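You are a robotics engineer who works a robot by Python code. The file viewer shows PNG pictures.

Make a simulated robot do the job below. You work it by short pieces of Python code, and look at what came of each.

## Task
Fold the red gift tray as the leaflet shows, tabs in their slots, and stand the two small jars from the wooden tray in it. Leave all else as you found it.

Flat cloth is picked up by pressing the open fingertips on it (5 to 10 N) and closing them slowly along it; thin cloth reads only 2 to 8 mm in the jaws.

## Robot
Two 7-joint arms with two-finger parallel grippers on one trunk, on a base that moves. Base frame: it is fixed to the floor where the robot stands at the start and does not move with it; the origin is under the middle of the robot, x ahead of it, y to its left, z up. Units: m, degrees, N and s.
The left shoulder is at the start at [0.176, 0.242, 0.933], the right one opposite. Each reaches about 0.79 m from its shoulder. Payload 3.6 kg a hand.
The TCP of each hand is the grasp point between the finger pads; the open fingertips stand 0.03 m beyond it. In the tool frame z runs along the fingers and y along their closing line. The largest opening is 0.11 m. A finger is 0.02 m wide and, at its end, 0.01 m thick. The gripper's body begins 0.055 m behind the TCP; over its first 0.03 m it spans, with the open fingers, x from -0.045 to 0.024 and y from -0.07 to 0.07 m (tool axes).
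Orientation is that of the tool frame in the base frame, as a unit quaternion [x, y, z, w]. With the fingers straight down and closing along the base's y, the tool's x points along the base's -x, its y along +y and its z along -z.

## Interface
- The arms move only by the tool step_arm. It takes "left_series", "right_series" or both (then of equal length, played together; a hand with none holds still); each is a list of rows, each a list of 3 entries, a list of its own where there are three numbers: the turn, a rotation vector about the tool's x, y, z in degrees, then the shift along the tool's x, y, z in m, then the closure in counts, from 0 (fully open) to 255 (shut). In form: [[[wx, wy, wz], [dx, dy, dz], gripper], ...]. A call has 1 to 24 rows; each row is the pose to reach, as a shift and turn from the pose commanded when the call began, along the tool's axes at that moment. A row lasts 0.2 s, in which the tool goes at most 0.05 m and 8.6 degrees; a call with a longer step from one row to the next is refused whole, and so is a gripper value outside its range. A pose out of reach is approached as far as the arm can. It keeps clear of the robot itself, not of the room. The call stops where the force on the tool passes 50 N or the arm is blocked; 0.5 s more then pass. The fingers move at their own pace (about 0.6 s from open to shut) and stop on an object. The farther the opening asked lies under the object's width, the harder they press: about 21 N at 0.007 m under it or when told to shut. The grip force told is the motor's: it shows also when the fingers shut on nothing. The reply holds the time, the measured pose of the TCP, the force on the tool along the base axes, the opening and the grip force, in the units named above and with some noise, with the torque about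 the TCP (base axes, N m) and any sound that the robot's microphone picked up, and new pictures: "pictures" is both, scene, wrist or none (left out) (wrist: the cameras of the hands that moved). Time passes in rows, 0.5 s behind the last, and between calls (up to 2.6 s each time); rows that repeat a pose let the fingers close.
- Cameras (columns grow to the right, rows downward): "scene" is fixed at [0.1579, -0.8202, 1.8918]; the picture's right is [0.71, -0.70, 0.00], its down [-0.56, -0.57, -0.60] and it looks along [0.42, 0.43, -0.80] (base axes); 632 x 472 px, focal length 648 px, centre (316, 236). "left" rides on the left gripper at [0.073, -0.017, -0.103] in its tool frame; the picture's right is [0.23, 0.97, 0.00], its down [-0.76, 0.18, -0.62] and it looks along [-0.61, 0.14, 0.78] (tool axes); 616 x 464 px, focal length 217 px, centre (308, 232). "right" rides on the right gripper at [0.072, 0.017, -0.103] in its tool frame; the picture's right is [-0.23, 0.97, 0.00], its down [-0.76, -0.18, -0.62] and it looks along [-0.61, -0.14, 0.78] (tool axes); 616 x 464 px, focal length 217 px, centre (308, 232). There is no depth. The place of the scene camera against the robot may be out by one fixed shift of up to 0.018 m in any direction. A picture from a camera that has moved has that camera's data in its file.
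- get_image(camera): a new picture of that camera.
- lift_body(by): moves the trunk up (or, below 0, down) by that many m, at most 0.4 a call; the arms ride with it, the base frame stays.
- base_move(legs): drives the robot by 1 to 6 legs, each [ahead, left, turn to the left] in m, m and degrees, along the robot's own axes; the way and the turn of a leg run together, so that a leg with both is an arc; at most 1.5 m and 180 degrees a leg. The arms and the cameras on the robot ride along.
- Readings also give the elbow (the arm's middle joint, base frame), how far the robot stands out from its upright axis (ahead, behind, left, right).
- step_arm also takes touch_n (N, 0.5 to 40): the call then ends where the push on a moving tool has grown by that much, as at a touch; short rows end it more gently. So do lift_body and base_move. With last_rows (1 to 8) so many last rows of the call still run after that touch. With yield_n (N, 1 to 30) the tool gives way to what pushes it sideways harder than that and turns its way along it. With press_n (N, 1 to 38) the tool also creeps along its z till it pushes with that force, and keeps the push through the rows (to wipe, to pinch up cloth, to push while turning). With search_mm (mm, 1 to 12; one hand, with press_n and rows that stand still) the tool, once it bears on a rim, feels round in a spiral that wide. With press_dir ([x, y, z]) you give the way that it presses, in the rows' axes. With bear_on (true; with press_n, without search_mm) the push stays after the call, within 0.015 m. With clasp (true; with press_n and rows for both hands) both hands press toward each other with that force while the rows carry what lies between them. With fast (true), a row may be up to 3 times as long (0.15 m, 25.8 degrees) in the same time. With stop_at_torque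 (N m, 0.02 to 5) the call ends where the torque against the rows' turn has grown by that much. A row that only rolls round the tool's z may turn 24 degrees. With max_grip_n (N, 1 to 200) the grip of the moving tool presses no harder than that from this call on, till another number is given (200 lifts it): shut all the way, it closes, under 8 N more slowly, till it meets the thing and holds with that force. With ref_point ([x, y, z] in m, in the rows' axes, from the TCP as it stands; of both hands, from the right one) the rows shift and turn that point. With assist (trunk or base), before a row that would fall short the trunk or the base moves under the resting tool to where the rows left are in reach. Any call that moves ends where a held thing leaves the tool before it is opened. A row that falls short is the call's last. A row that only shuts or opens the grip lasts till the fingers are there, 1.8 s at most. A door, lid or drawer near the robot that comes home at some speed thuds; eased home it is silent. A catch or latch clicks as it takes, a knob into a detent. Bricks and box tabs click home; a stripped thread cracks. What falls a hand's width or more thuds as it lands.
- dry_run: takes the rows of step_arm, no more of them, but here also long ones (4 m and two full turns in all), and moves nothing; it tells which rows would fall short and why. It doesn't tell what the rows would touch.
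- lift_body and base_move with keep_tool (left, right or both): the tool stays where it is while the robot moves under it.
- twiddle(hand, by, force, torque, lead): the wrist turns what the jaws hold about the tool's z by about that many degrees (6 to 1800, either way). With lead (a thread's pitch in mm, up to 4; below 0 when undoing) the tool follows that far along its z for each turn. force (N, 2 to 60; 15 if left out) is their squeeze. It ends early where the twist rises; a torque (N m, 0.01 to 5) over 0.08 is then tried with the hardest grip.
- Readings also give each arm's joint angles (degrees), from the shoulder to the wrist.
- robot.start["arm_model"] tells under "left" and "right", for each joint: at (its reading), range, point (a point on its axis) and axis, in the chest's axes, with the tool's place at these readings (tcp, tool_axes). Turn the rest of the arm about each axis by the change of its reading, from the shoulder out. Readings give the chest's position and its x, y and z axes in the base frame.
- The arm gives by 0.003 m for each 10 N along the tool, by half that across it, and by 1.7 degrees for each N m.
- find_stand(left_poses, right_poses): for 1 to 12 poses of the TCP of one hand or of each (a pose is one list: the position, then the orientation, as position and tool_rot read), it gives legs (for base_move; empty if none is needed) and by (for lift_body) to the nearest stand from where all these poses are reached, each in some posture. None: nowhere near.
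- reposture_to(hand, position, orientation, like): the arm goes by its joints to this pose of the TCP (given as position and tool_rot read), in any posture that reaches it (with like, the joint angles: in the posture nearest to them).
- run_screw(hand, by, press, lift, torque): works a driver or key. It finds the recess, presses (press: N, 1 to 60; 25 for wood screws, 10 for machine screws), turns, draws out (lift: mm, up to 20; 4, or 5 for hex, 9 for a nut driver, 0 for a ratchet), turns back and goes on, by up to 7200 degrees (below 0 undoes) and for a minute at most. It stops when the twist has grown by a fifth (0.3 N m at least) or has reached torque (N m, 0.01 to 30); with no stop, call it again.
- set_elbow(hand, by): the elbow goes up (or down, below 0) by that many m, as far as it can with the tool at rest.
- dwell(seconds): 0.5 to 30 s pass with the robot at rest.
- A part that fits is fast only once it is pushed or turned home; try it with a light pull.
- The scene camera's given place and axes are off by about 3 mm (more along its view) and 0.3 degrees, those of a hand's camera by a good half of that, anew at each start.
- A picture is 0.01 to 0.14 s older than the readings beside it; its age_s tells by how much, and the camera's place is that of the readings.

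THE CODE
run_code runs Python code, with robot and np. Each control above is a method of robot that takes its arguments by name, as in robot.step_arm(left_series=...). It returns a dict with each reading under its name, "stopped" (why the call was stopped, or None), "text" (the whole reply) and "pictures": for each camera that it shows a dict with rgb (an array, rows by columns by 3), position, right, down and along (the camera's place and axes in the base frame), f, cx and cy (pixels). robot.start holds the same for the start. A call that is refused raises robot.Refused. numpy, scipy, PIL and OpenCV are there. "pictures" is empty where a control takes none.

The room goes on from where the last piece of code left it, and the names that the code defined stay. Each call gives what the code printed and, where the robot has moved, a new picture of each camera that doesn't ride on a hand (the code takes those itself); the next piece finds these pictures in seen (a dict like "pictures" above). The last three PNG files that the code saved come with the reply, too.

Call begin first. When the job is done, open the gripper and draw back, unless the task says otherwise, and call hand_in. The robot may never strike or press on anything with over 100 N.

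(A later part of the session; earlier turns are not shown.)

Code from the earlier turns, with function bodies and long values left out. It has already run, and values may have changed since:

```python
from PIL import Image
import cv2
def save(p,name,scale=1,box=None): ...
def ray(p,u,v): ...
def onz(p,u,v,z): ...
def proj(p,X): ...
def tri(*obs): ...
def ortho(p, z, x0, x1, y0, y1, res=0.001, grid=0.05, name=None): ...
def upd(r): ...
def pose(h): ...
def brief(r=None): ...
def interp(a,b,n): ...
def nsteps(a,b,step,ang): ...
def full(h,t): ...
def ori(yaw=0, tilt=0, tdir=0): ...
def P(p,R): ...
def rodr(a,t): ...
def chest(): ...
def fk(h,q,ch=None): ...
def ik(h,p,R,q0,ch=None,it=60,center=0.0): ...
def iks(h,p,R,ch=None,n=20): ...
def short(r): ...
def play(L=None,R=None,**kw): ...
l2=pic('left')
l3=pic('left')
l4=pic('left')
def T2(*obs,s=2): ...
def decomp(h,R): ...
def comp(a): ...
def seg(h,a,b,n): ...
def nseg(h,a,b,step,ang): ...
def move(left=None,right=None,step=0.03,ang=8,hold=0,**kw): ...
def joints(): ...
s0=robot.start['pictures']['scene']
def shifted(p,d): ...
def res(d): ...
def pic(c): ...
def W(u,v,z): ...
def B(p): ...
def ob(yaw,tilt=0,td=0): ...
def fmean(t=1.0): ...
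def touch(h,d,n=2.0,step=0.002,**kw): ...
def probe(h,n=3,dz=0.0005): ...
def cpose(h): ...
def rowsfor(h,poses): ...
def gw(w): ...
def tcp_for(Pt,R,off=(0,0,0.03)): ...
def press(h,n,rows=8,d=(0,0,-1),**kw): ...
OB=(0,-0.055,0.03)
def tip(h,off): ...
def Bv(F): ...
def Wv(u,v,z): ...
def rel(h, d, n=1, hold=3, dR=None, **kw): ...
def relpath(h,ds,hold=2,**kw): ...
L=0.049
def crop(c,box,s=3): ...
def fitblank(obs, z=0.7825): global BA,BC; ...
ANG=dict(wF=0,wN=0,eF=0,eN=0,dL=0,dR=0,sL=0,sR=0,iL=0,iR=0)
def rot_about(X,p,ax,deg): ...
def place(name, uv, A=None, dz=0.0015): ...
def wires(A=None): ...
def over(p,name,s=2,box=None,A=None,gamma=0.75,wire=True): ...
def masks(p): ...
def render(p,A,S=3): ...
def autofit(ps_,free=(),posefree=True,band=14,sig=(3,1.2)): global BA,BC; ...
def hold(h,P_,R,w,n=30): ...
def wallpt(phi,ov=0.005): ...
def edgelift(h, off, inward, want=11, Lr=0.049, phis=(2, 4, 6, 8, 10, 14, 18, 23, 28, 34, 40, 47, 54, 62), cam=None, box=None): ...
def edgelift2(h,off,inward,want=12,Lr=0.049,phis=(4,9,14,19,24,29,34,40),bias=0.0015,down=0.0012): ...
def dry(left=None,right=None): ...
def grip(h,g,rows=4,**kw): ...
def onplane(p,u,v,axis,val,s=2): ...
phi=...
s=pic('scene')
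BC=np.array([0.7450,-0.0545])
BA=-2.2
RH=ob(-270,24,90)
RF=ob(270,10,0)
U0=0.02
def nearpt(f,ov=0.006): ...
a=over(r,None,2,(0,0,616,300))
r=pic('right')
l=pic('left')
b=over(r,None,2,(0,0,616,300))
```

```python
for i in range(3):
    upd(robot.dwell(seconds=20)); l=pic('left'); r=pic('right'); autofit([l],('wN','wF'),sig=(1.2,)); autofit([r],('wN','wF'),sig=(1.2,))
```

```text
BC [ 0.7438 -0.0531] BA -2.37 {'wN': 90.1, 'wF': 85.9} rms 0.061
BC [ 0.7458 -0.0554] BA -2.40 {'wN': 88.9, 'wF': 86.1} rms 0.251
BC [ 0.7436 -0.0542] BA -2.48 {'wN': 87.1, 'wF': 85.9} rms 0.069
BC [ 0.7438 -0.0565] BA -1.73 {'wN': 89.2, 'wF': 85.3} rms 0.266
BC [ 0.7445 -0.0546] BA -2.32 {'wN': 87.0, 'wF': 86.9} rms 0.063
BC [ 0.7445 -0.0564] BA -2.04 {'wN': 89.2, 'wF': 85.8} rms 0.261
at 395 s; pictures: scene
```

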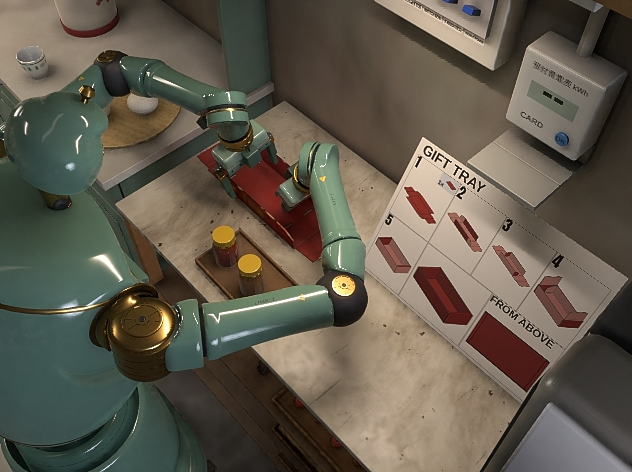

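```python
move(left=(tcp_for(W(0.03,-0.078,0.86),RF,OB),RF))
rel('right',[0,0,0.02],3,hold=0)
move(right=(tcp_for(W(-0.058,-0.019,0.80),RH),RH),step=0.01)
hold('right',W(-0.058,-0.019,0.783),RH,0.03,32)
RF2=ob(270,10,180); OB2=(0,0.055,0.03)
move(left=(tcp_for(W(0.025,0.076,0.86),RF2,OB2),RF2))
r_=move(left=(tcp_for(W(0.02,0.076,0.825),RF2,OB2),RF2),step=0.01); brief(r_)
for phis in ([78,85,90,95,100,105,110],[114,118,122,126,130]):
    S=[(tcp_for(W(0.02,*wallpt(f,0.006)),RF2,OB2),RF2,0) for f in phis]
    r_=play(L=S+[S[-1]]*3); print(phis[-1],tip('left',OB2),Bv(r_['left_force']),Bv(r_['right_force']),r_['stopped'],short(r_))
r_=move(left=(tcp_for(W(0.02,0.052,0.823),RF2,OB2),RF2),step=0.004)
r_=move(left=(tcp_for(W(0.02,0.072,0.826),RF2,OB2),RF2),step=0.005)
r_=move(left=(tcp_for(W(0.05,0.06,0.87),RF2,OB2),RF2))
r=pic('right'); l=pic('left'); ANG['wF']=90; autofit([r],('wN','wF'));over(r,'r.png',2,(0,0,616,300)); autofit([l],('wN','wF'))
over(l,'l.png',2,(0,0,616,300)); 
```

```text
t=405.1 stop=None
  l p=[ 0.7157 -0.0247  0.9   ] F=[-0.1, 0.1, -0.3] T=[-0.01, 0.02, 0.04] w=0.1099 g=0.0
  r p=[ 0.722  -0.1243  0.8143] F=[-1.1, -0.9, 30.1] T=[0.1, 0.14, -0.01] w=0.0301 g=0.2
t=407.3 stop=None
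  l p=[ 0.7726 -0.0385  0.8633] F=[0.1, 0.0, 0.1] T=[0.02, 0.01, 0.01] w=0.1099 g=0.0
  r p=[ 0.722  -0.1243  0.8143] F=[-1.2, -1.2, 30.6] T=[0.14, 0.19, 0.01] w=0.0301 g=0.3
110 [0.0212 0.0403 0.821 ] [-0.1  3.3  0.8] [-1.3 -2.6 30.7] None False
130 [0.021  0.0299 0.8178] [-0.5  3.4  1.9] [ 0.8 -1.9 30.1] None False
BC [ 0.7429 -0.0572] BA -0.78 {'wN': 86.9, 'wF': 94.6} rms 0.173
BC [ 0.7436 -0.0547] BA -2.53 {'wN': 87.4, 'wF': 93.6} rms 0.076
at 415 s; pictures: scene, r.png, l.png
```

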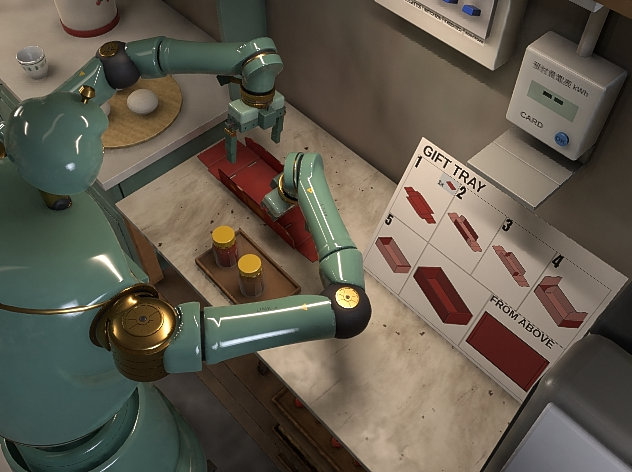

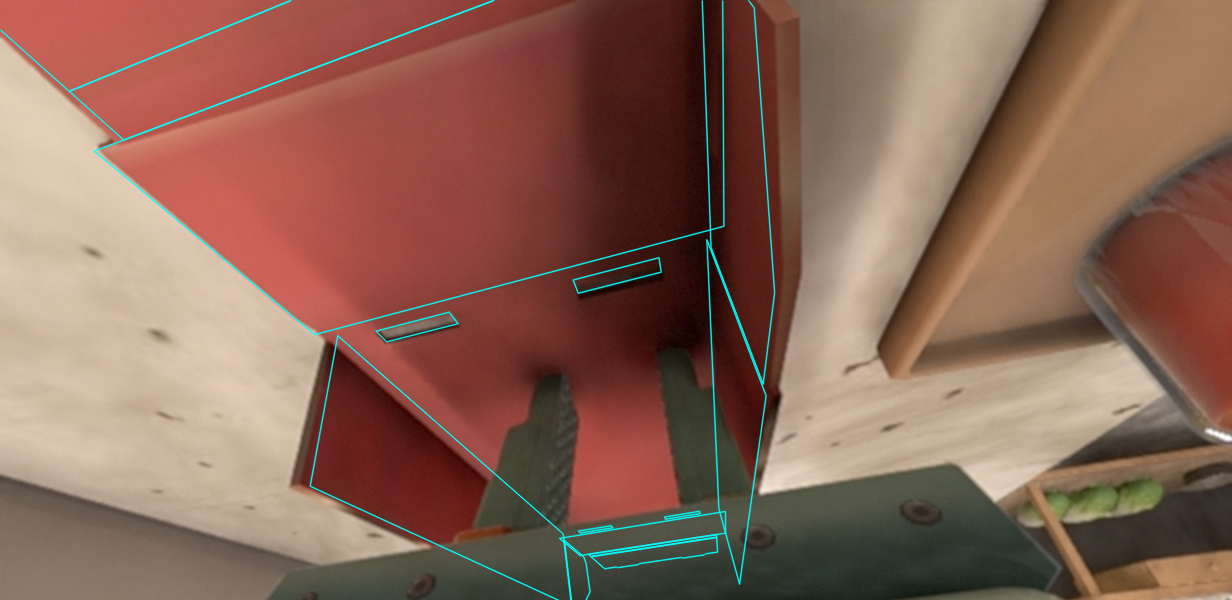

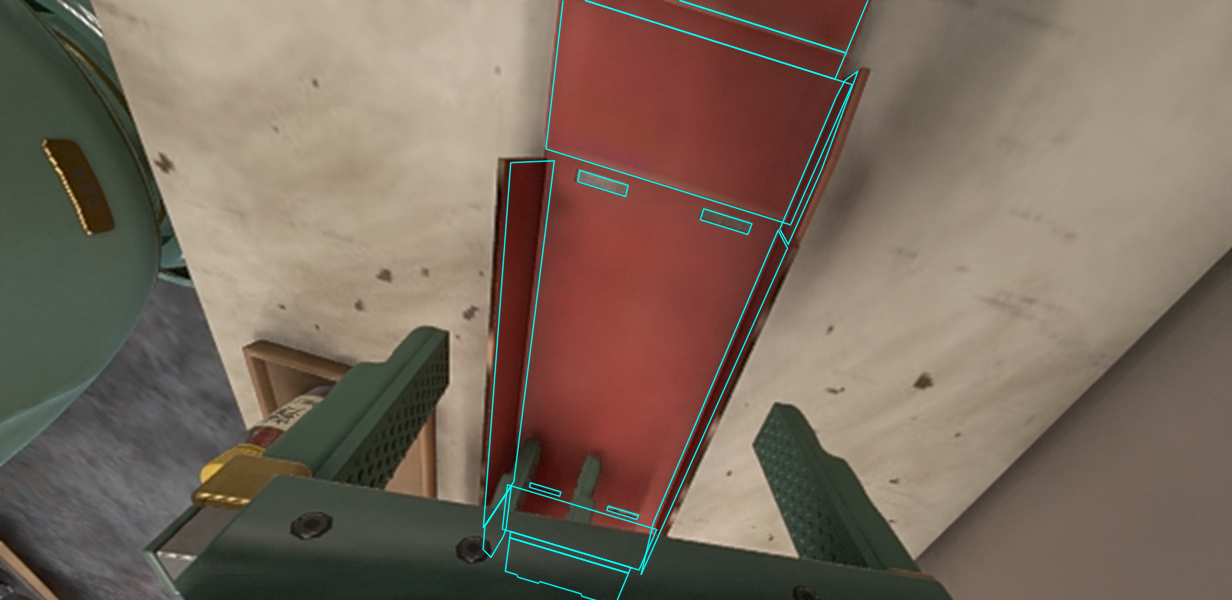

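```python
def orthoB(p,z,u0,u1,v0,v1,res=0.00015,frame=None,grid=0.01):
    # picture: right = -u, up = +v
    bc,ba=frame or (BC,BA); a=np.radians(ba)
    us=np.arange(u1,u0,-res); vs=np.arange(v1,v0,-res); V,U=np.meshgrid(vs,us,indexing='ij')
    P_=np.stack([bc[0]-U*np.sin(a)+V*np.cos(a),bc[1]+U*np.cos(a)+V*np.sin(a),np.full_like(U,z)],-1).reshape(-1,3)
    uv=proj(p,P_).reshape(U.shape+(2,)).astype(np.float32)
    rgb=(255*(p['rgb']/255.)**0.75).astype(np.uint8)
    im=cv2.remap(rgb,uv[...,0]-0.5,uv[...,1]-0.5,cv2.INTER_CUBIC); ov=im.copy()
    for v in np.arange(np.ceil(v0/grid)*grid,v1,grid):
        rr=int(round((v1-v)/res)); cv2.line(ov,(0,rr),(im.shape[1],rr),(0,255,255),1); [cv2.putText(q,'%d'%round(v*1000),(2,rr-2),0,0.4,(255,255,255),1) for q in(im,ov)]
    for u in np.arange(np.ceil(u0/grid)*grid,u1,grid):
        c=int(round((u1-u)/res)); cv2.line(ov,(c,0),(c,im.shape[0]),(0,255,255),1); [cv2.putText(q,'%d'%round(u*1000),(c+2,12),0,0.4,(255,255,255),1) for q in(im,ov)]
    return cv2.addWeighted(im,0.8,ov,0.2,0)
F0=(np.array([0.7505,-0.0444]),16.0)
Image.fromarray(orthoB(l4,0.783,0.08,0.22,-0.07,0.11,frame=F0)).save('a.png')
Image.fromarray(orthoB(l3,0.783,-0.22,-0.08,-0.11,0.07,frame=F0)).save('b.png')
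```

```text
at 415 s; pictures: a.png, b.png
```

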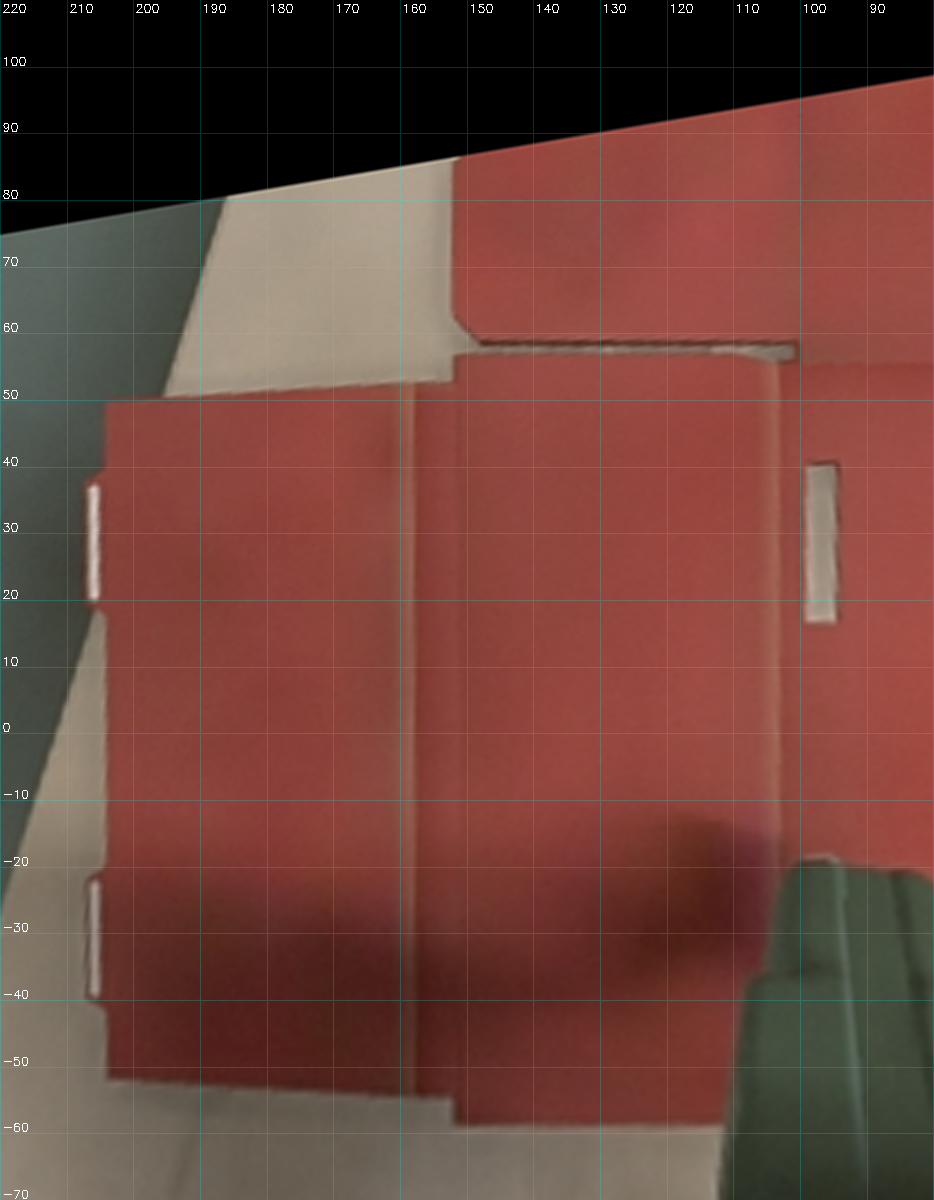

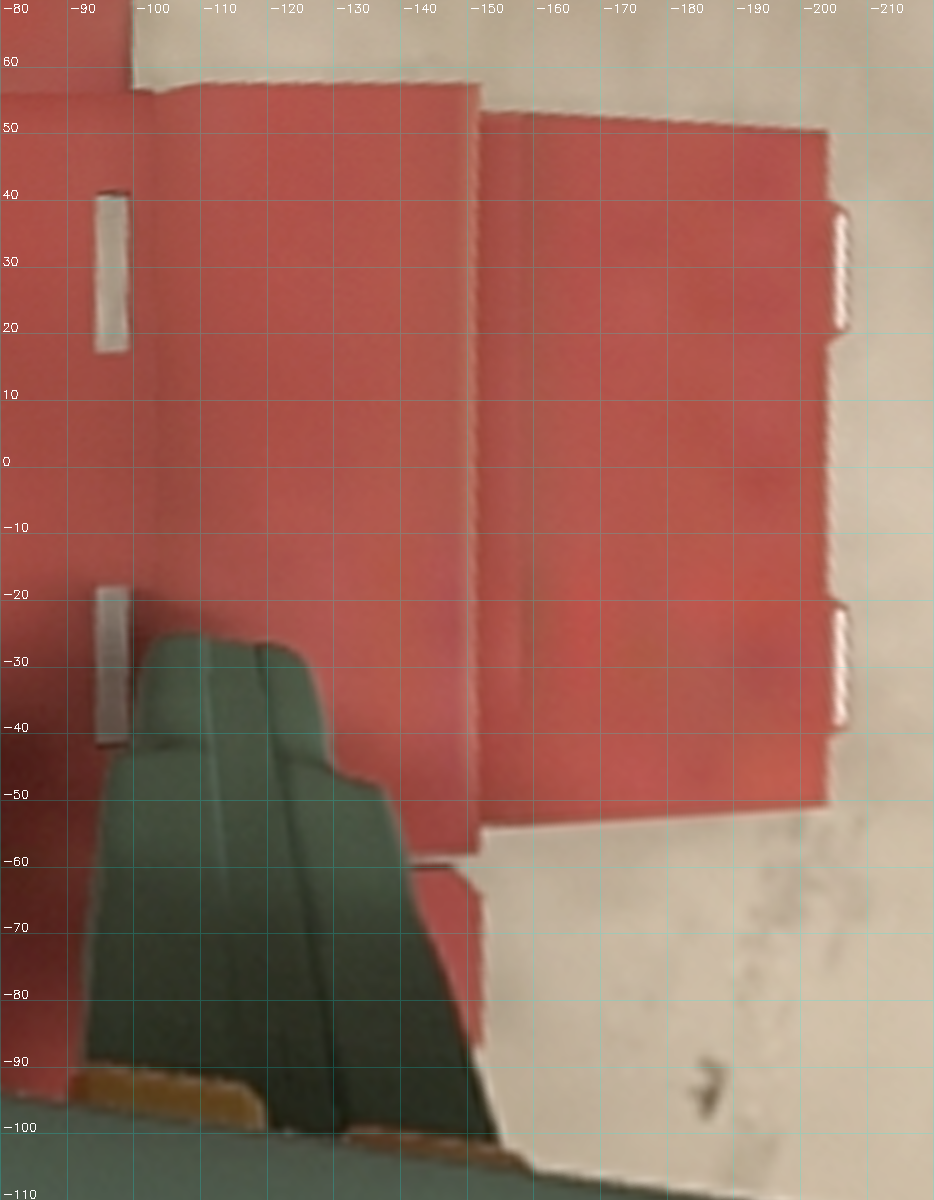

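```python
VH=0.0563; UH=0.1032; UE=0.1001; US1=0.152; US2=0.1583; UI=0.2042; L=0.048
OUT={'w':[(-0.0997,VH),(-0.0997,0.1042),(0.0997,0.1042),(0.0997,VH)],
'e':[(UE,0.0595),(UE,0.102),(0.124,0.102),(0.152,0.086),(0.152,0.0635),(0.148,0.0595)],
'd':[(UH,-0.0575),(US1,-0.0575),(US1,0.0575),(UH,0.0575)],
's':[(US1,-0.0535),(US2,-0.0532),(US2,0.0532),(US1,0.0535)],
'i':[(US2,-0.0532),(UI,-0.0506),(UI,-0.04),(UI+.003,-0.039),(UI+.003,-0.02),(UI,-0.019),(UI,0.019),(UI+.003,0.02),(UI+.003,0.039),(UI,0.04),(UI,0.0506),(US2,0.0532)]}
l=pic('left'); autofit([l],('wN','wF'))
BC=np.array([0.7442,-0.0547]); BA=-2.4
def earpt(th,s=1,rad=0.036,z=0.808):
    a=np.radians(th); d=np.array([np.cos(a),-np.sin(a)]); n=np.array([np.sin(a),np.cos(a)])
    c=np.array([UE,VH])+rad*d+n*(0.0015+0.01*(abs(np.sin(a))+abs(np.cos(a))))
    return W(s*c[0],s*c[1],z)
RE=ob(270)
move(left=(tcp_for(earpt(-15,z=0.86),RE),RE,255),hold=3)
r_=move(left=(tcp_for(earpt(-15),RE),RE),step=0.01,touch_n=4); brief(r_)
for ths in (range(-10,61,7),range(66,123,7)):
    S=[(tcp_for(earpt(t),RE),RE,255) for t in ths]
    r_=play(L=S+[S[-1]]*2); print(ths[-1],tip('left',(0,0,0.03)),Bv(r_['left_force']),r_['stopped'],short(r_))
ANG['eF']=120; l=pic('left'); a=over(l,None,2,(0,0,616,300))
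S=[(tcp_for(earpt(t),RE),RE,255) for t in range(115,55,-8)]; play(L=S)
move(left=(tcp_for(W(0.12,0.0,0.86),RE),RE))
ANG['eF']=85; l=pic('left'); autofit([l],('wN','wF')); b=over(l,None,2,(0,0,616,300))
Image.fromarray(np.vstack([a,b])).save('l.png'); over(pic('scene'),'s.png',5,(170,120,370,290));
```

```text
BC [ 0.7429 -0.055 ] BA -2.43 {'wN': 89.4, 'wF': 93.9} rms 0.054
t=418.8 stop=None
  l p=[0.8286 0.074  0.8375] F=[0.4, -0.3, -0.6] T=[-0.02, 0.0, -0.04] w=0.0001 g=16.8
  r p=[ 0.7219 -0.1242  0.8143] F=[-1.0, -2.8, 32.2] T=[0.03, 0.19, 0.01] w=0.0301 g=0.6
60 [0.1348 0.0359 0.8122] [10.5  8.8  7. ] None False
122 [0.0907 0.0149 0.8068] [ 2.1  1.2 -0.1] None False
BC [ 0.7377 -0.0573] BA 0.96 {'wN': 88.0, 'wF': 87.8} rms 0.085
at 428 s; pictures: scene, l.png, s.png
```

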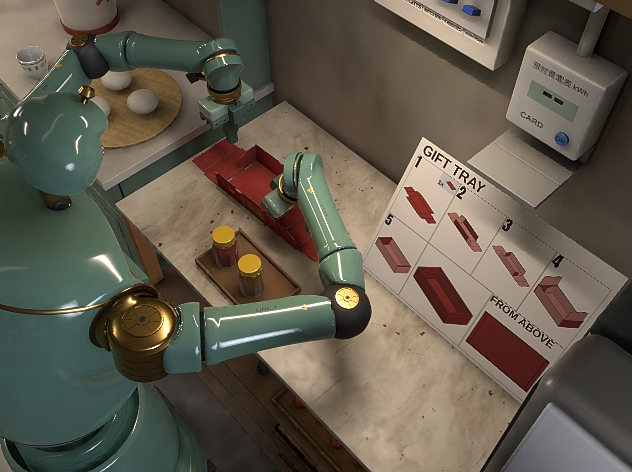

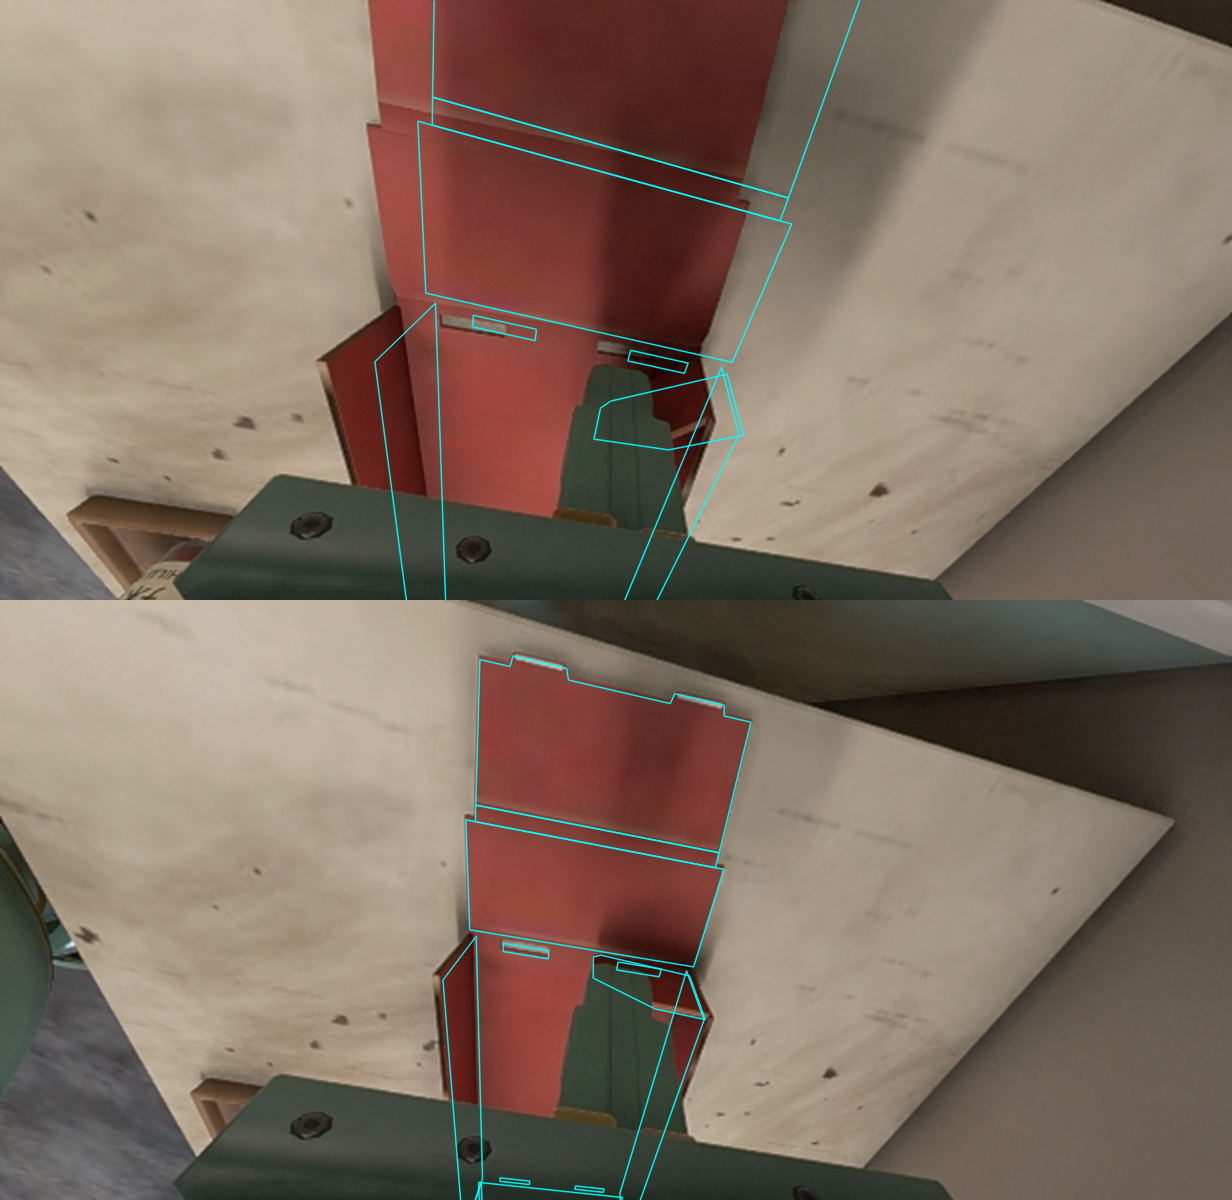

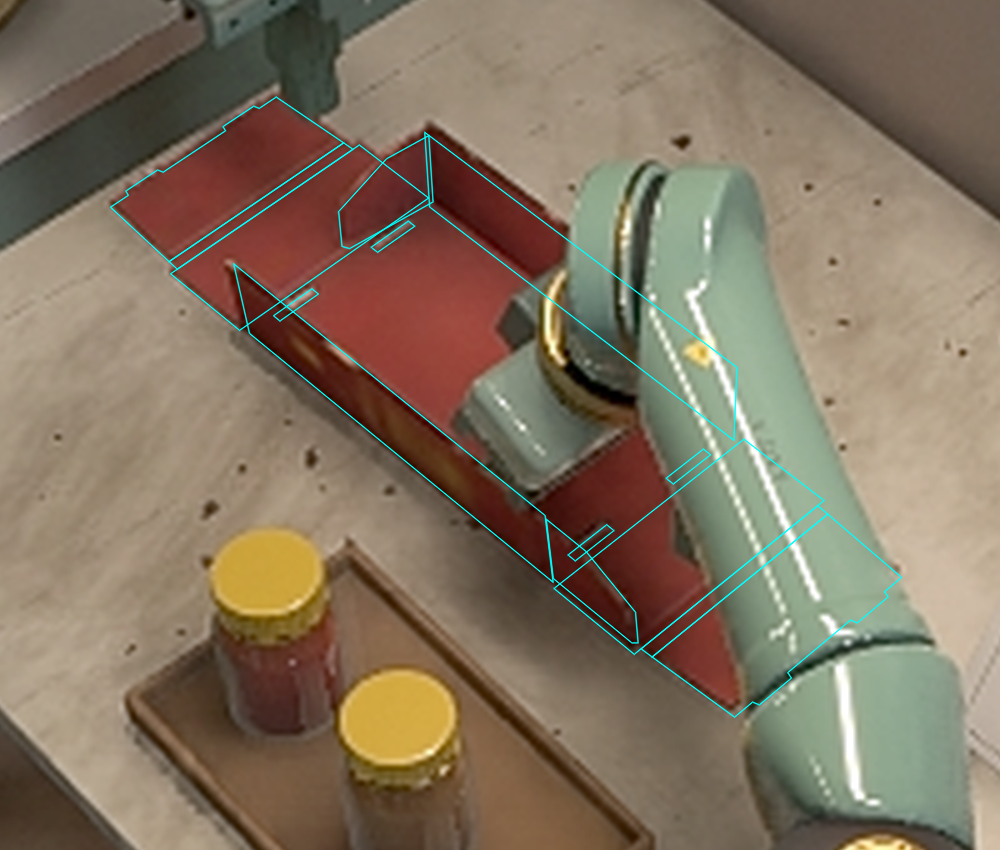

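```python
rel('right',[0,0,0.03],3,hold=0)
move(right=(tcp_for(W(-0.07,-0.01,0.86),RH),RH))
RE=ob(-180)
r_=move(right=(tcp_for(W(-0.135,-0.05,0.87),RE),RE,255),hold=2); brief(r_)
RL=ob(270,24,-90)
move(left=(tcp_for(W(0.05,0,0.85),RL),RL,gw(0.06)),hold=2)
l=pic('left'); autofit([l],('wN','wF','eF'))
hold('left',W(0.05,0,0.783),ob(270,24,-90),0.06,30); joints()
l=pic('left'); r=pic('right'); autofit([r],('wN',)); over(l,'l.png',2,(0,0,616,300)); over(r,'r.png',2,(0,0,616,300));
```

```text
t=433.3 stop=None
  l p=[0.7528 0.0651 0.8875] F=[0.8, 0.9, 0.7] T=[0.0, 0.01, 0.02] w=0.0001 g=16.8
  r p=[ 0.6892 -0.1914  0.9003] F=[0.1, 0.2, 0.4] T=[0.03, -0.03, -0.01] w=0.0000 g=16.0
BC [ 0.7394 -0.056 ] BA 0.71 {'wN': 88.3, 'wF': 87.1, 'eF': 74.9} rms 0.062
t=441.8 stop=None
  l p=[0.7392 0.006  0.8129] F=[2.4, -0.1, 30.2] T=[-0.11, 0.25, 0.03] w=0.0600 g=0.0
  r p=[ 0.688  -0.1932  0.9006] F=[0.1, 0.1, 0.1] T=[0.04, -0.03, -0.01] w=0.0000 g=16.1
  qL [95.3, 29.5, -71.1, 95.4, -120.6, 95.8, 124.5] el [0.5833, 0.322, 0.9302] 
  qR [130.3, 35.9, -97.8, 106.3, -109.3, 109.2, 33.0] el [0.5595, -0.4492, 1.0821]
BC [ 0.7421 -0.0555] BA 0.81 {'wN': 90.0} rms 0.074
at 442 s; pictures: scene, l.png, r.png
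```

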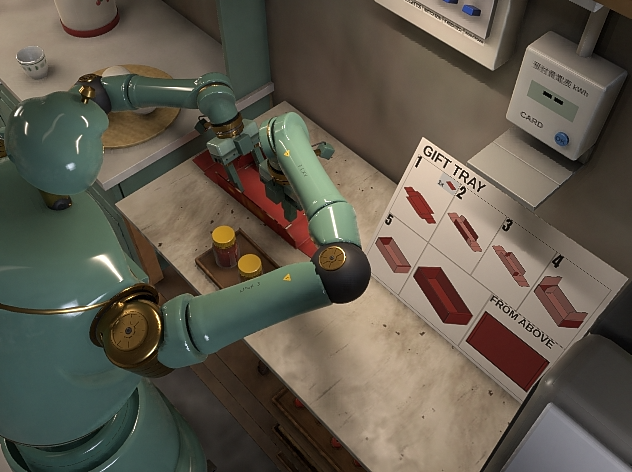

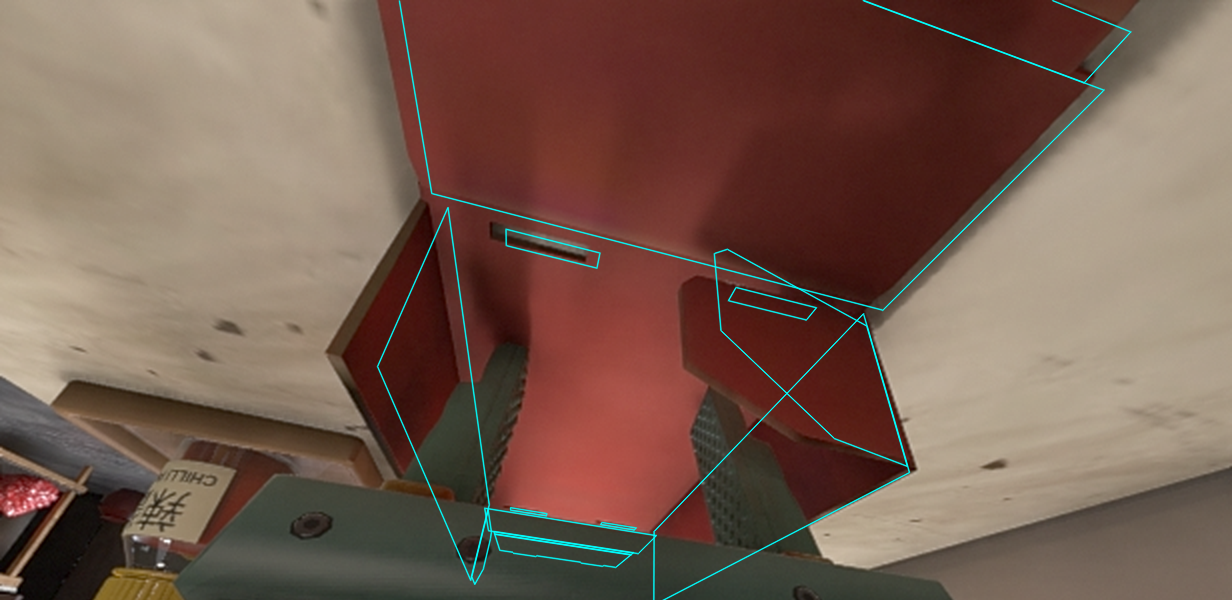

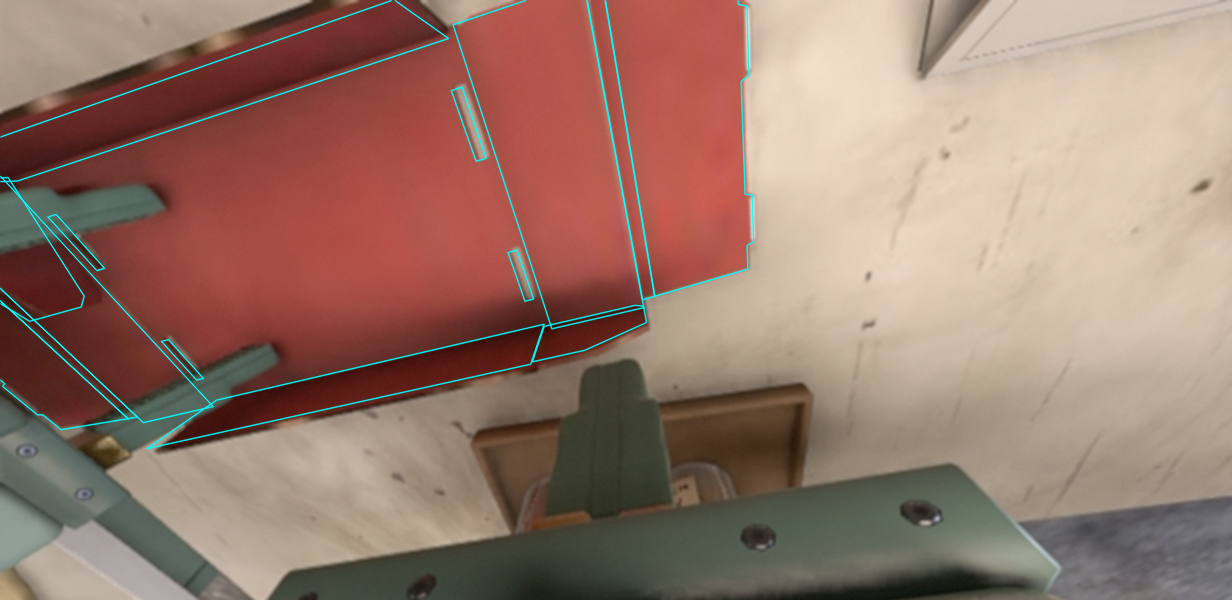

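```python
rel('left',[0,0,0.015],3,hold=0)
upd(robot.set_elbow(hand='left',by=0.15)); joints()
hold('left',W(0.05,0,0.783),ob(270,24,-90),0.06,30); joints()
s=pic('scene')
Image.fromarray(np.hstack([np.array(Image.fromarray(q['rgb']).crop((0,20,220,170)).resize((660,450),Image.LANCZOS)) for q in (s0,s)])).save('s.png')
print(B(onz(l,695/2,278/2,0.785)), np.degrees(np.arctan2(0.0563-B(onz(l,695/2,278/2,0.785))[1],B(onz(l,695/2,278/2,0.785))[0]-UE)))
print(B(onz(l,545/2,245/2,0.783)))
```

```text
qL [130.3, 26.1, -119.4, 95.2, -73.2, 56.7, 128.8] el [0.5812, 0.3063, 1.0844] 
  qR [130.1, 35.8, -97.9, 106.2, -109.3, 109.1, 33.0] el [0.5624, -0.4491, 1.0856]
t=450.9 stop=None
  l p=[0.7398 0.0065 0.813 ] F=[1.7, 2.1, 29.1] T=[-0.05, 0.28, -0.02] w=0.0603 g=0.1
  r p=[ 0.6887 -0.1925  0.9015] F=[0.3, -0.1, 0.0] T=[-0.01, 0.01, -0.01] w=0.0000 g=16.1
  qL [129.6, 26.5, -119.1, 94.9, -73.5, 56.3, 128.8] el [0.5852, 0.31, 1.0786] 
  qR [130.1, 35.9, -97.9, 106.2, -109.3, 109.1, 33.0] el [0.5624, -0.4491, 1.0856]
[0.1002 0.0065 0.785 ] 89.93516577865496
[ 0.0973 -0.0314  0.783 ]
at 451 s; pictures: scene, s.png
```

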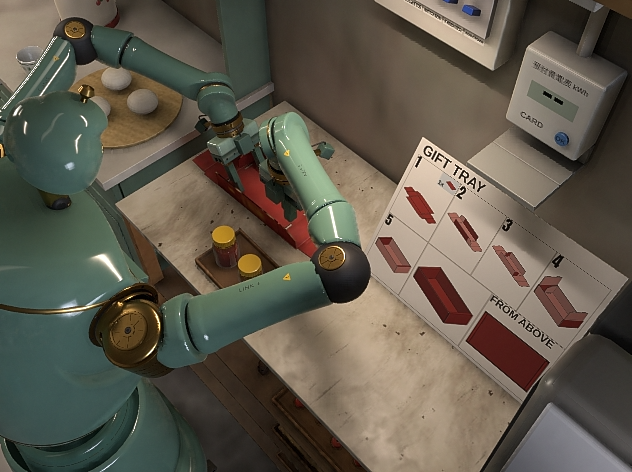

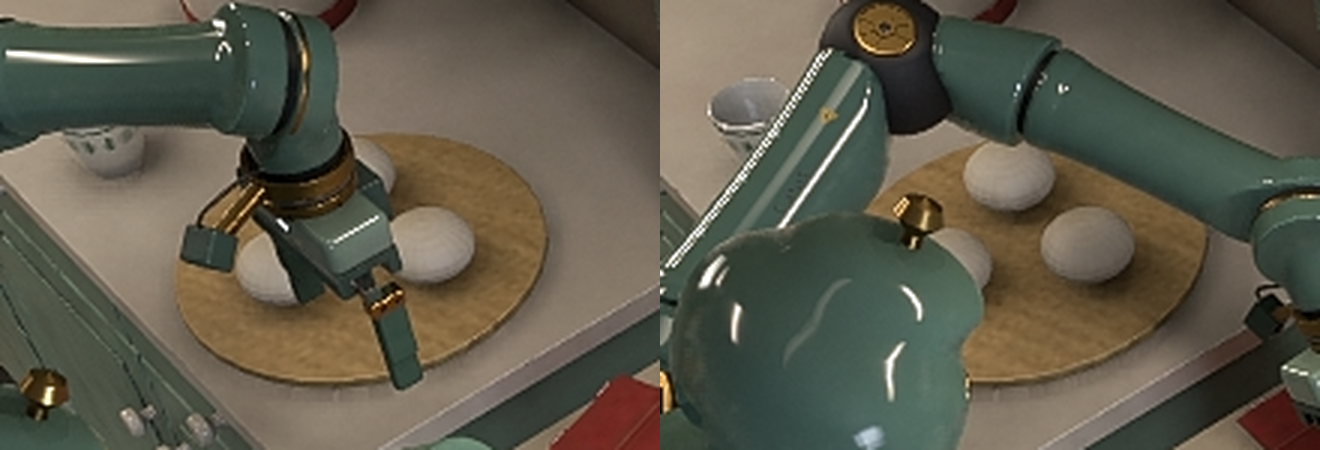

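```python
BC=np.array([0.741,-0.0555]); BA=0.8; ANG['eF']=90; ANG['wF']=88; ANG['wN']=89
def earpt2(th,s=-1,rad=0.036,z=0.793,hu=0.015,hv=0.01):
    a=np.radians(th); d=np.array([np.cos(a),-np.sin(a)]); n=np.array([np.sin(a),np.cos(a)])
    c=np.array([UE,VH])+rad*d+n*(0.0015+hu*abs(np.sin(a))+hv*abs(np.cos(a)))
    return W(s*c[0],s*c[1],z)
RE=ob(-180)
move(right=(tcp_for(earpt2(-12,z=0.85),RE),RE))
r_=move(right=(tcp_for(earpt2(-12),RE),RE),step=0.01,touch_n=4); brief(r_)
for t0 in range(-6,112,18):
    S=[(tcp_for(earpt2(t),RE),RE,255) for t in (t0,t0+6,t0+12)]
    r_=play(R=S+[S[-1]]*2); F=Bv(r_['right_force']); print(t0+12,tip('right',(0,0,0.03)),F,r_['stopped'],short(r_))
    if np.linalg.norm(F)>7: break
ANG['eN']=t0+12; over(pic('right'),'r.png',2,(0,0,616,300));
```

```text
t=455.0 stop=None
  l p=[0.7398 0.0065 0.813 ] F=[0.7, 1.1, 28.6] T=[-0.03, 0.25, -0.04] w=0.0603 g=0.1
  r p=[ 0.6665 -0.1897  0.8248] F=[0.1, -0.6, -0.9] T=[0.0, 0.02, 0.01] w=0.0000 g=16.5
6 [-0.1361 -0.0668  0.7931] [-0.1 -1.4 -1. ] None False
24 [-0.1414 -0.0582  0.793 ] [-0.4 -0.2  0. ] None False
42 [-0.1393 -0.048   0.7925] [-2.4 -6.3 -0.2] None False
60 [-0.1378 -0.0359  0.7939] [-12.4  -5.7   4.7] None False
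at 460 s; pictures: scene, r.png
```

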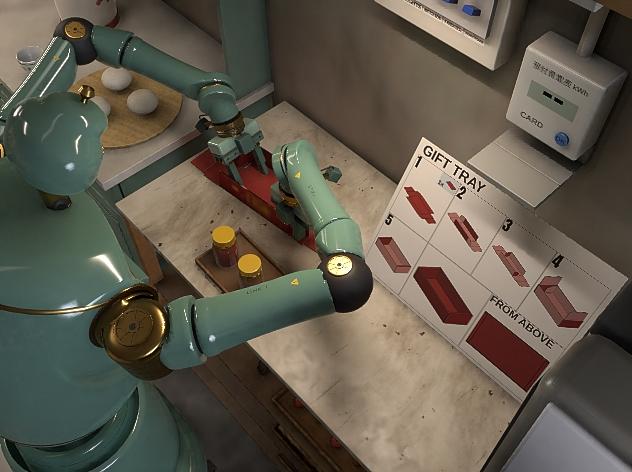

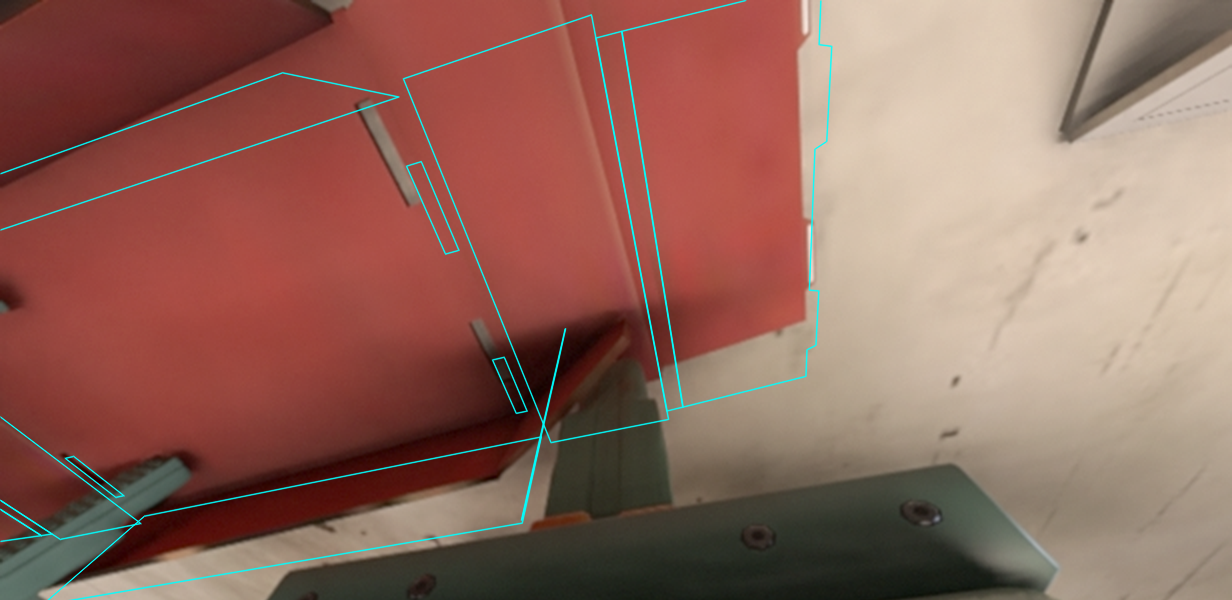

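```python
a=over(pic('right'),None,4,(200,120,400,270),wire=False)
r_=rel('right',Wv(-0.004,-0.022,0),6); print(Bv(r_['right_force']))
r_=rel('right',[0,0,0.06],4)
r=pic('right'); l=pic('left')
BA=5; ANG['eN']=10; over(r,'r.png',2,(0,0,616,300),wire=False); Image.fromarray(a).save('a.png')
autofit([r],('wN','eN'),band=25,sig=(6,3,1.2)); autofit([r],('wN','eN')); over(r,'r2.png',2,(0,0,616,300));
```

```text
[0.2 0.4 0.4]
BC [ 0.7479 -0.0544] BA 4.68 {'wN': 89.4, 'eN': 10.3} rms 0.064
BC [ 0.7478 -0.0545] BA 4.67 {'wN': 89.4, 'eN': 10.4} rms 0.087
at 463 s; pictures: scene, r.png, a.png, r2.png
```

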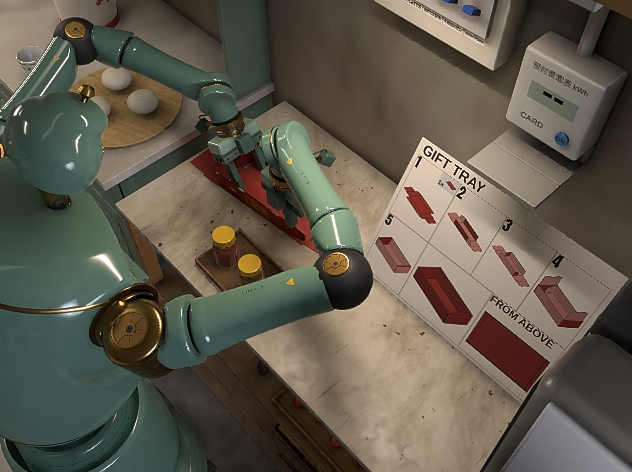

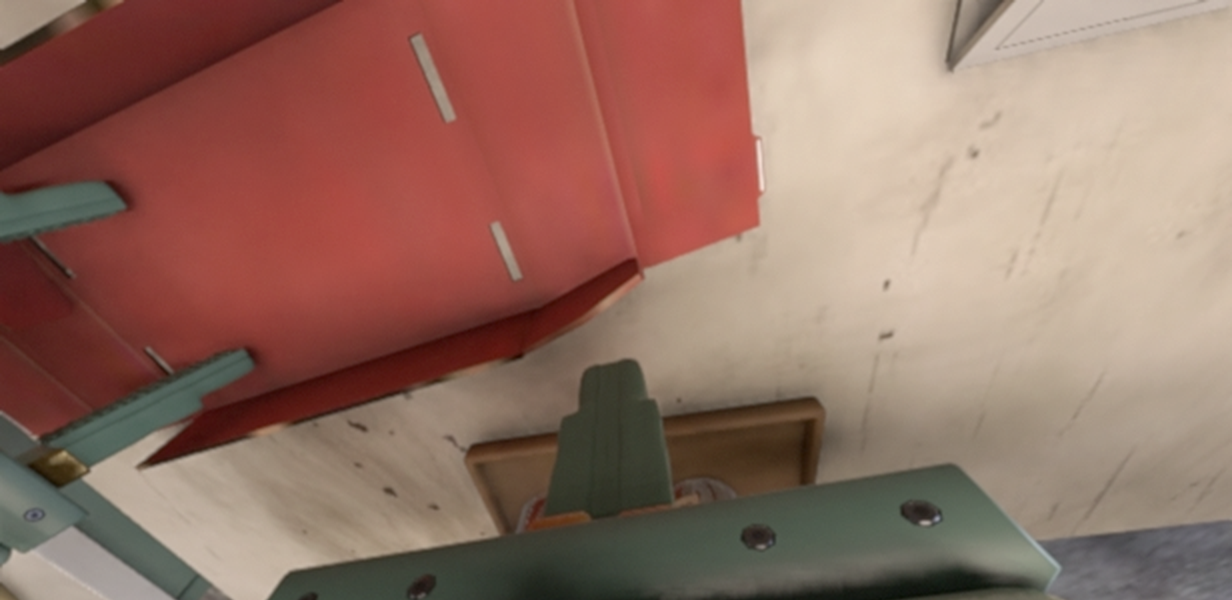

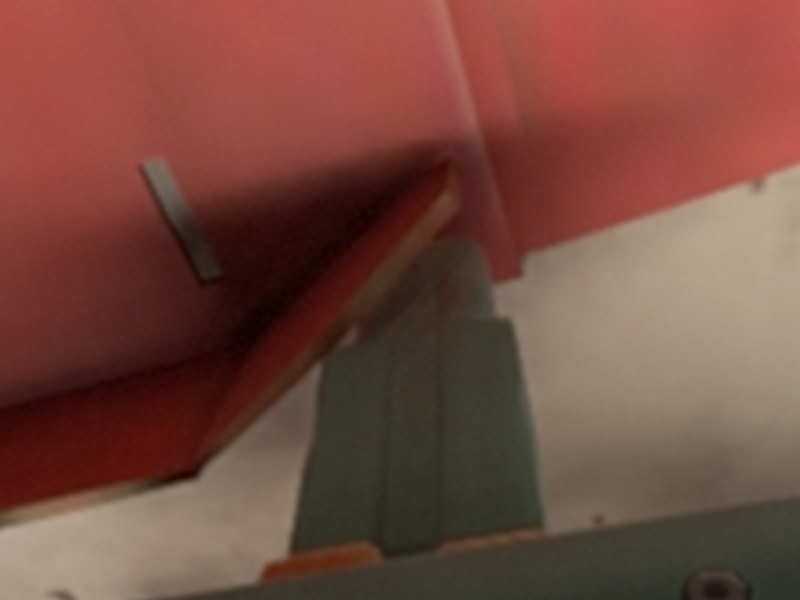

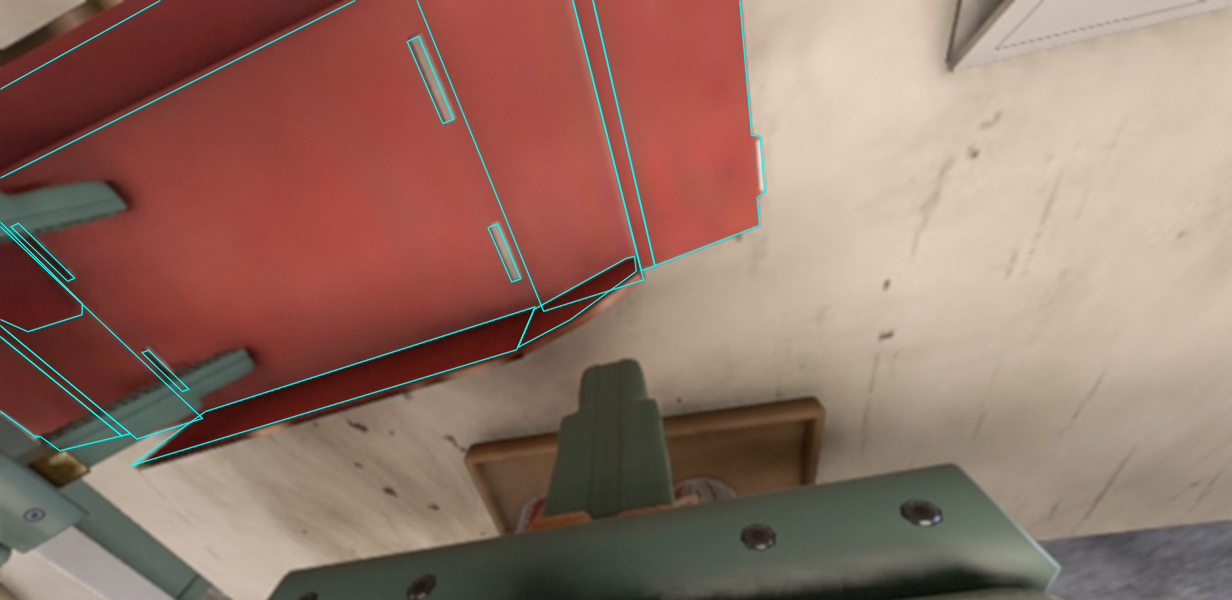

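```python
BC=np.array([0.7470,-0.0545]); BA=4.7
def earpose(th,rad=0.038,z=0.7895,gap=0.0):
    a=np.radians(th); d=np.array([np.cos(a),-np.sin(a)]); n=np.array([np.sin(a),np.cos(a)])
    c=np.array([UE,VH])+rad*d+n*(0.0015+gap); R_=ob(-180+th,8,th)
    return (tcp_for(W(-c[0],-c[1],z),R_,(0.01,0,0.03)),R_,255)
move(right=earpose(0,z=0.85,gap=0.004))
r_=move(right=earpose(0,gap=0.004),step=0.01,touch_n=4); brief(r_)
for t0 in range(6,116,16):
    S=[earpose(t,z=0.7895+0.00006*t) for t in (t0,t0+4,t0+8,t0+12)]
    r_=play(R=S+[S[-1]]*2); F=Bv(r_['right_force']); print(t0+12,tip('right',(0.01,0,0.03)),F,r_['stopped'],short(r_))
    if np.linalg.norm(F)>6: break
ANG['eN']=t0+12; over(pic('right'),'r.png',2,(0,0,616,300)); joints()
```

```text
t=466.6 stop=None
  l p=[0.7426 0.0076 0.8142] F=[5.4, 1.9, 28.8] T=[-0.08, 0.24, 0.17] w=0.0591 g=0.0
  r p=[ 0.6853 -0.1979  0.817 ] F=[-0.5, 0.5, -0.9] T=[-0.01, 0.0, 0.04] w=0.0000 g=16.8
18 [-0.1376 -0.0473  0.7922] [ 1.1 -0.5  0.2] None False
34 [-0.1314 -0.0355  0.7896] [-0.9 -0.4  0.2] None False
50 [-0.1267 -0.0291  0.7934] [-1.  -0.4  0.4] None False
66 [-0.1175 -0.0223  0.7936] [-0.5 -0.7 -0.3] None False
82 [-0.1058 -0.0184  0.795 ] [-0.6 -0.9 -0.1] None False
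98 [-0.0975 -0.0189  0.7963] [-0.6 -0.7  0.7] None False
114 [-0.0856 -0.0202  0.7953] [-0.4  0.1  0.5] None False
  qL [129.3, 26.4, -119.1, 94.5, -73.5, 56.1, 129.0] el [0.5852, 0.31, 1.0786] 
  qR [122.5, 27.7, -105.2, 90.6, -99.6, 91.1, -86.4] el [0.5893, -0.4136, 1.0532]
at 476 s; pictures: scene, r.png
```

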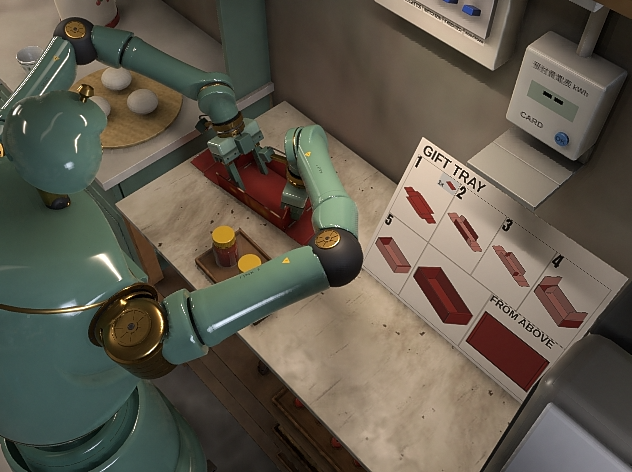

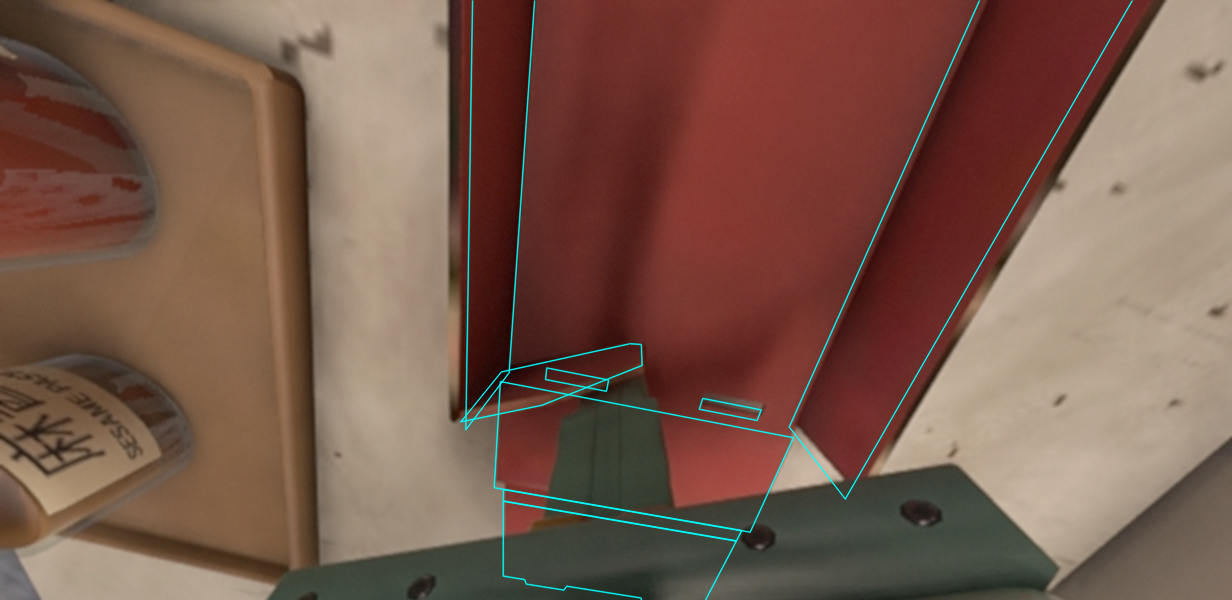

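```python
S=[earpose(t,z=0.796) for t in (118,122,122,122)]; play(R=S)
S=[earpose(t,z=0.796) for t in (116,110,104,98,92,86,80,74,68)]; play(R=S)
move(right=earpose(68,z=0.86))
RV=ob(-180,10,0)
move(right=(W(-0.12,-0.02,0.91),RV,0),hold=2)
r=pic('right'); ANG['eN']=88; autofit([r],('wN','wF')); over(r,'r.png',2,(0,0,616,300)); joints()
print(T2((l4,20,738),(l2,15,598)),T2((l4,80,692),(l2,19,535)))
```

```text
BC [ 0.7472 -0.0536] BA 4.77 {'wN': 88.5, 'wF': 86.8} rms 0.085
  qL [130.0, 26.6, -119.0, 94.9, -73.6, 56.4, 129.3] el [0.5829, 0.3117, 1.0823] 
  qR [131.7, 32.5, -99.4, 101.0, -112.5, 101.4, 31.0] el [0.5689, -0.4346, 1.0918]
(array([0.5308, 0.1811, 0.8272]), np.float64(19.0)) (array([0.5892, 0.1475, 0.8566]), np.float64(11.7))
at 483 s; pictures: scene, r.png
```

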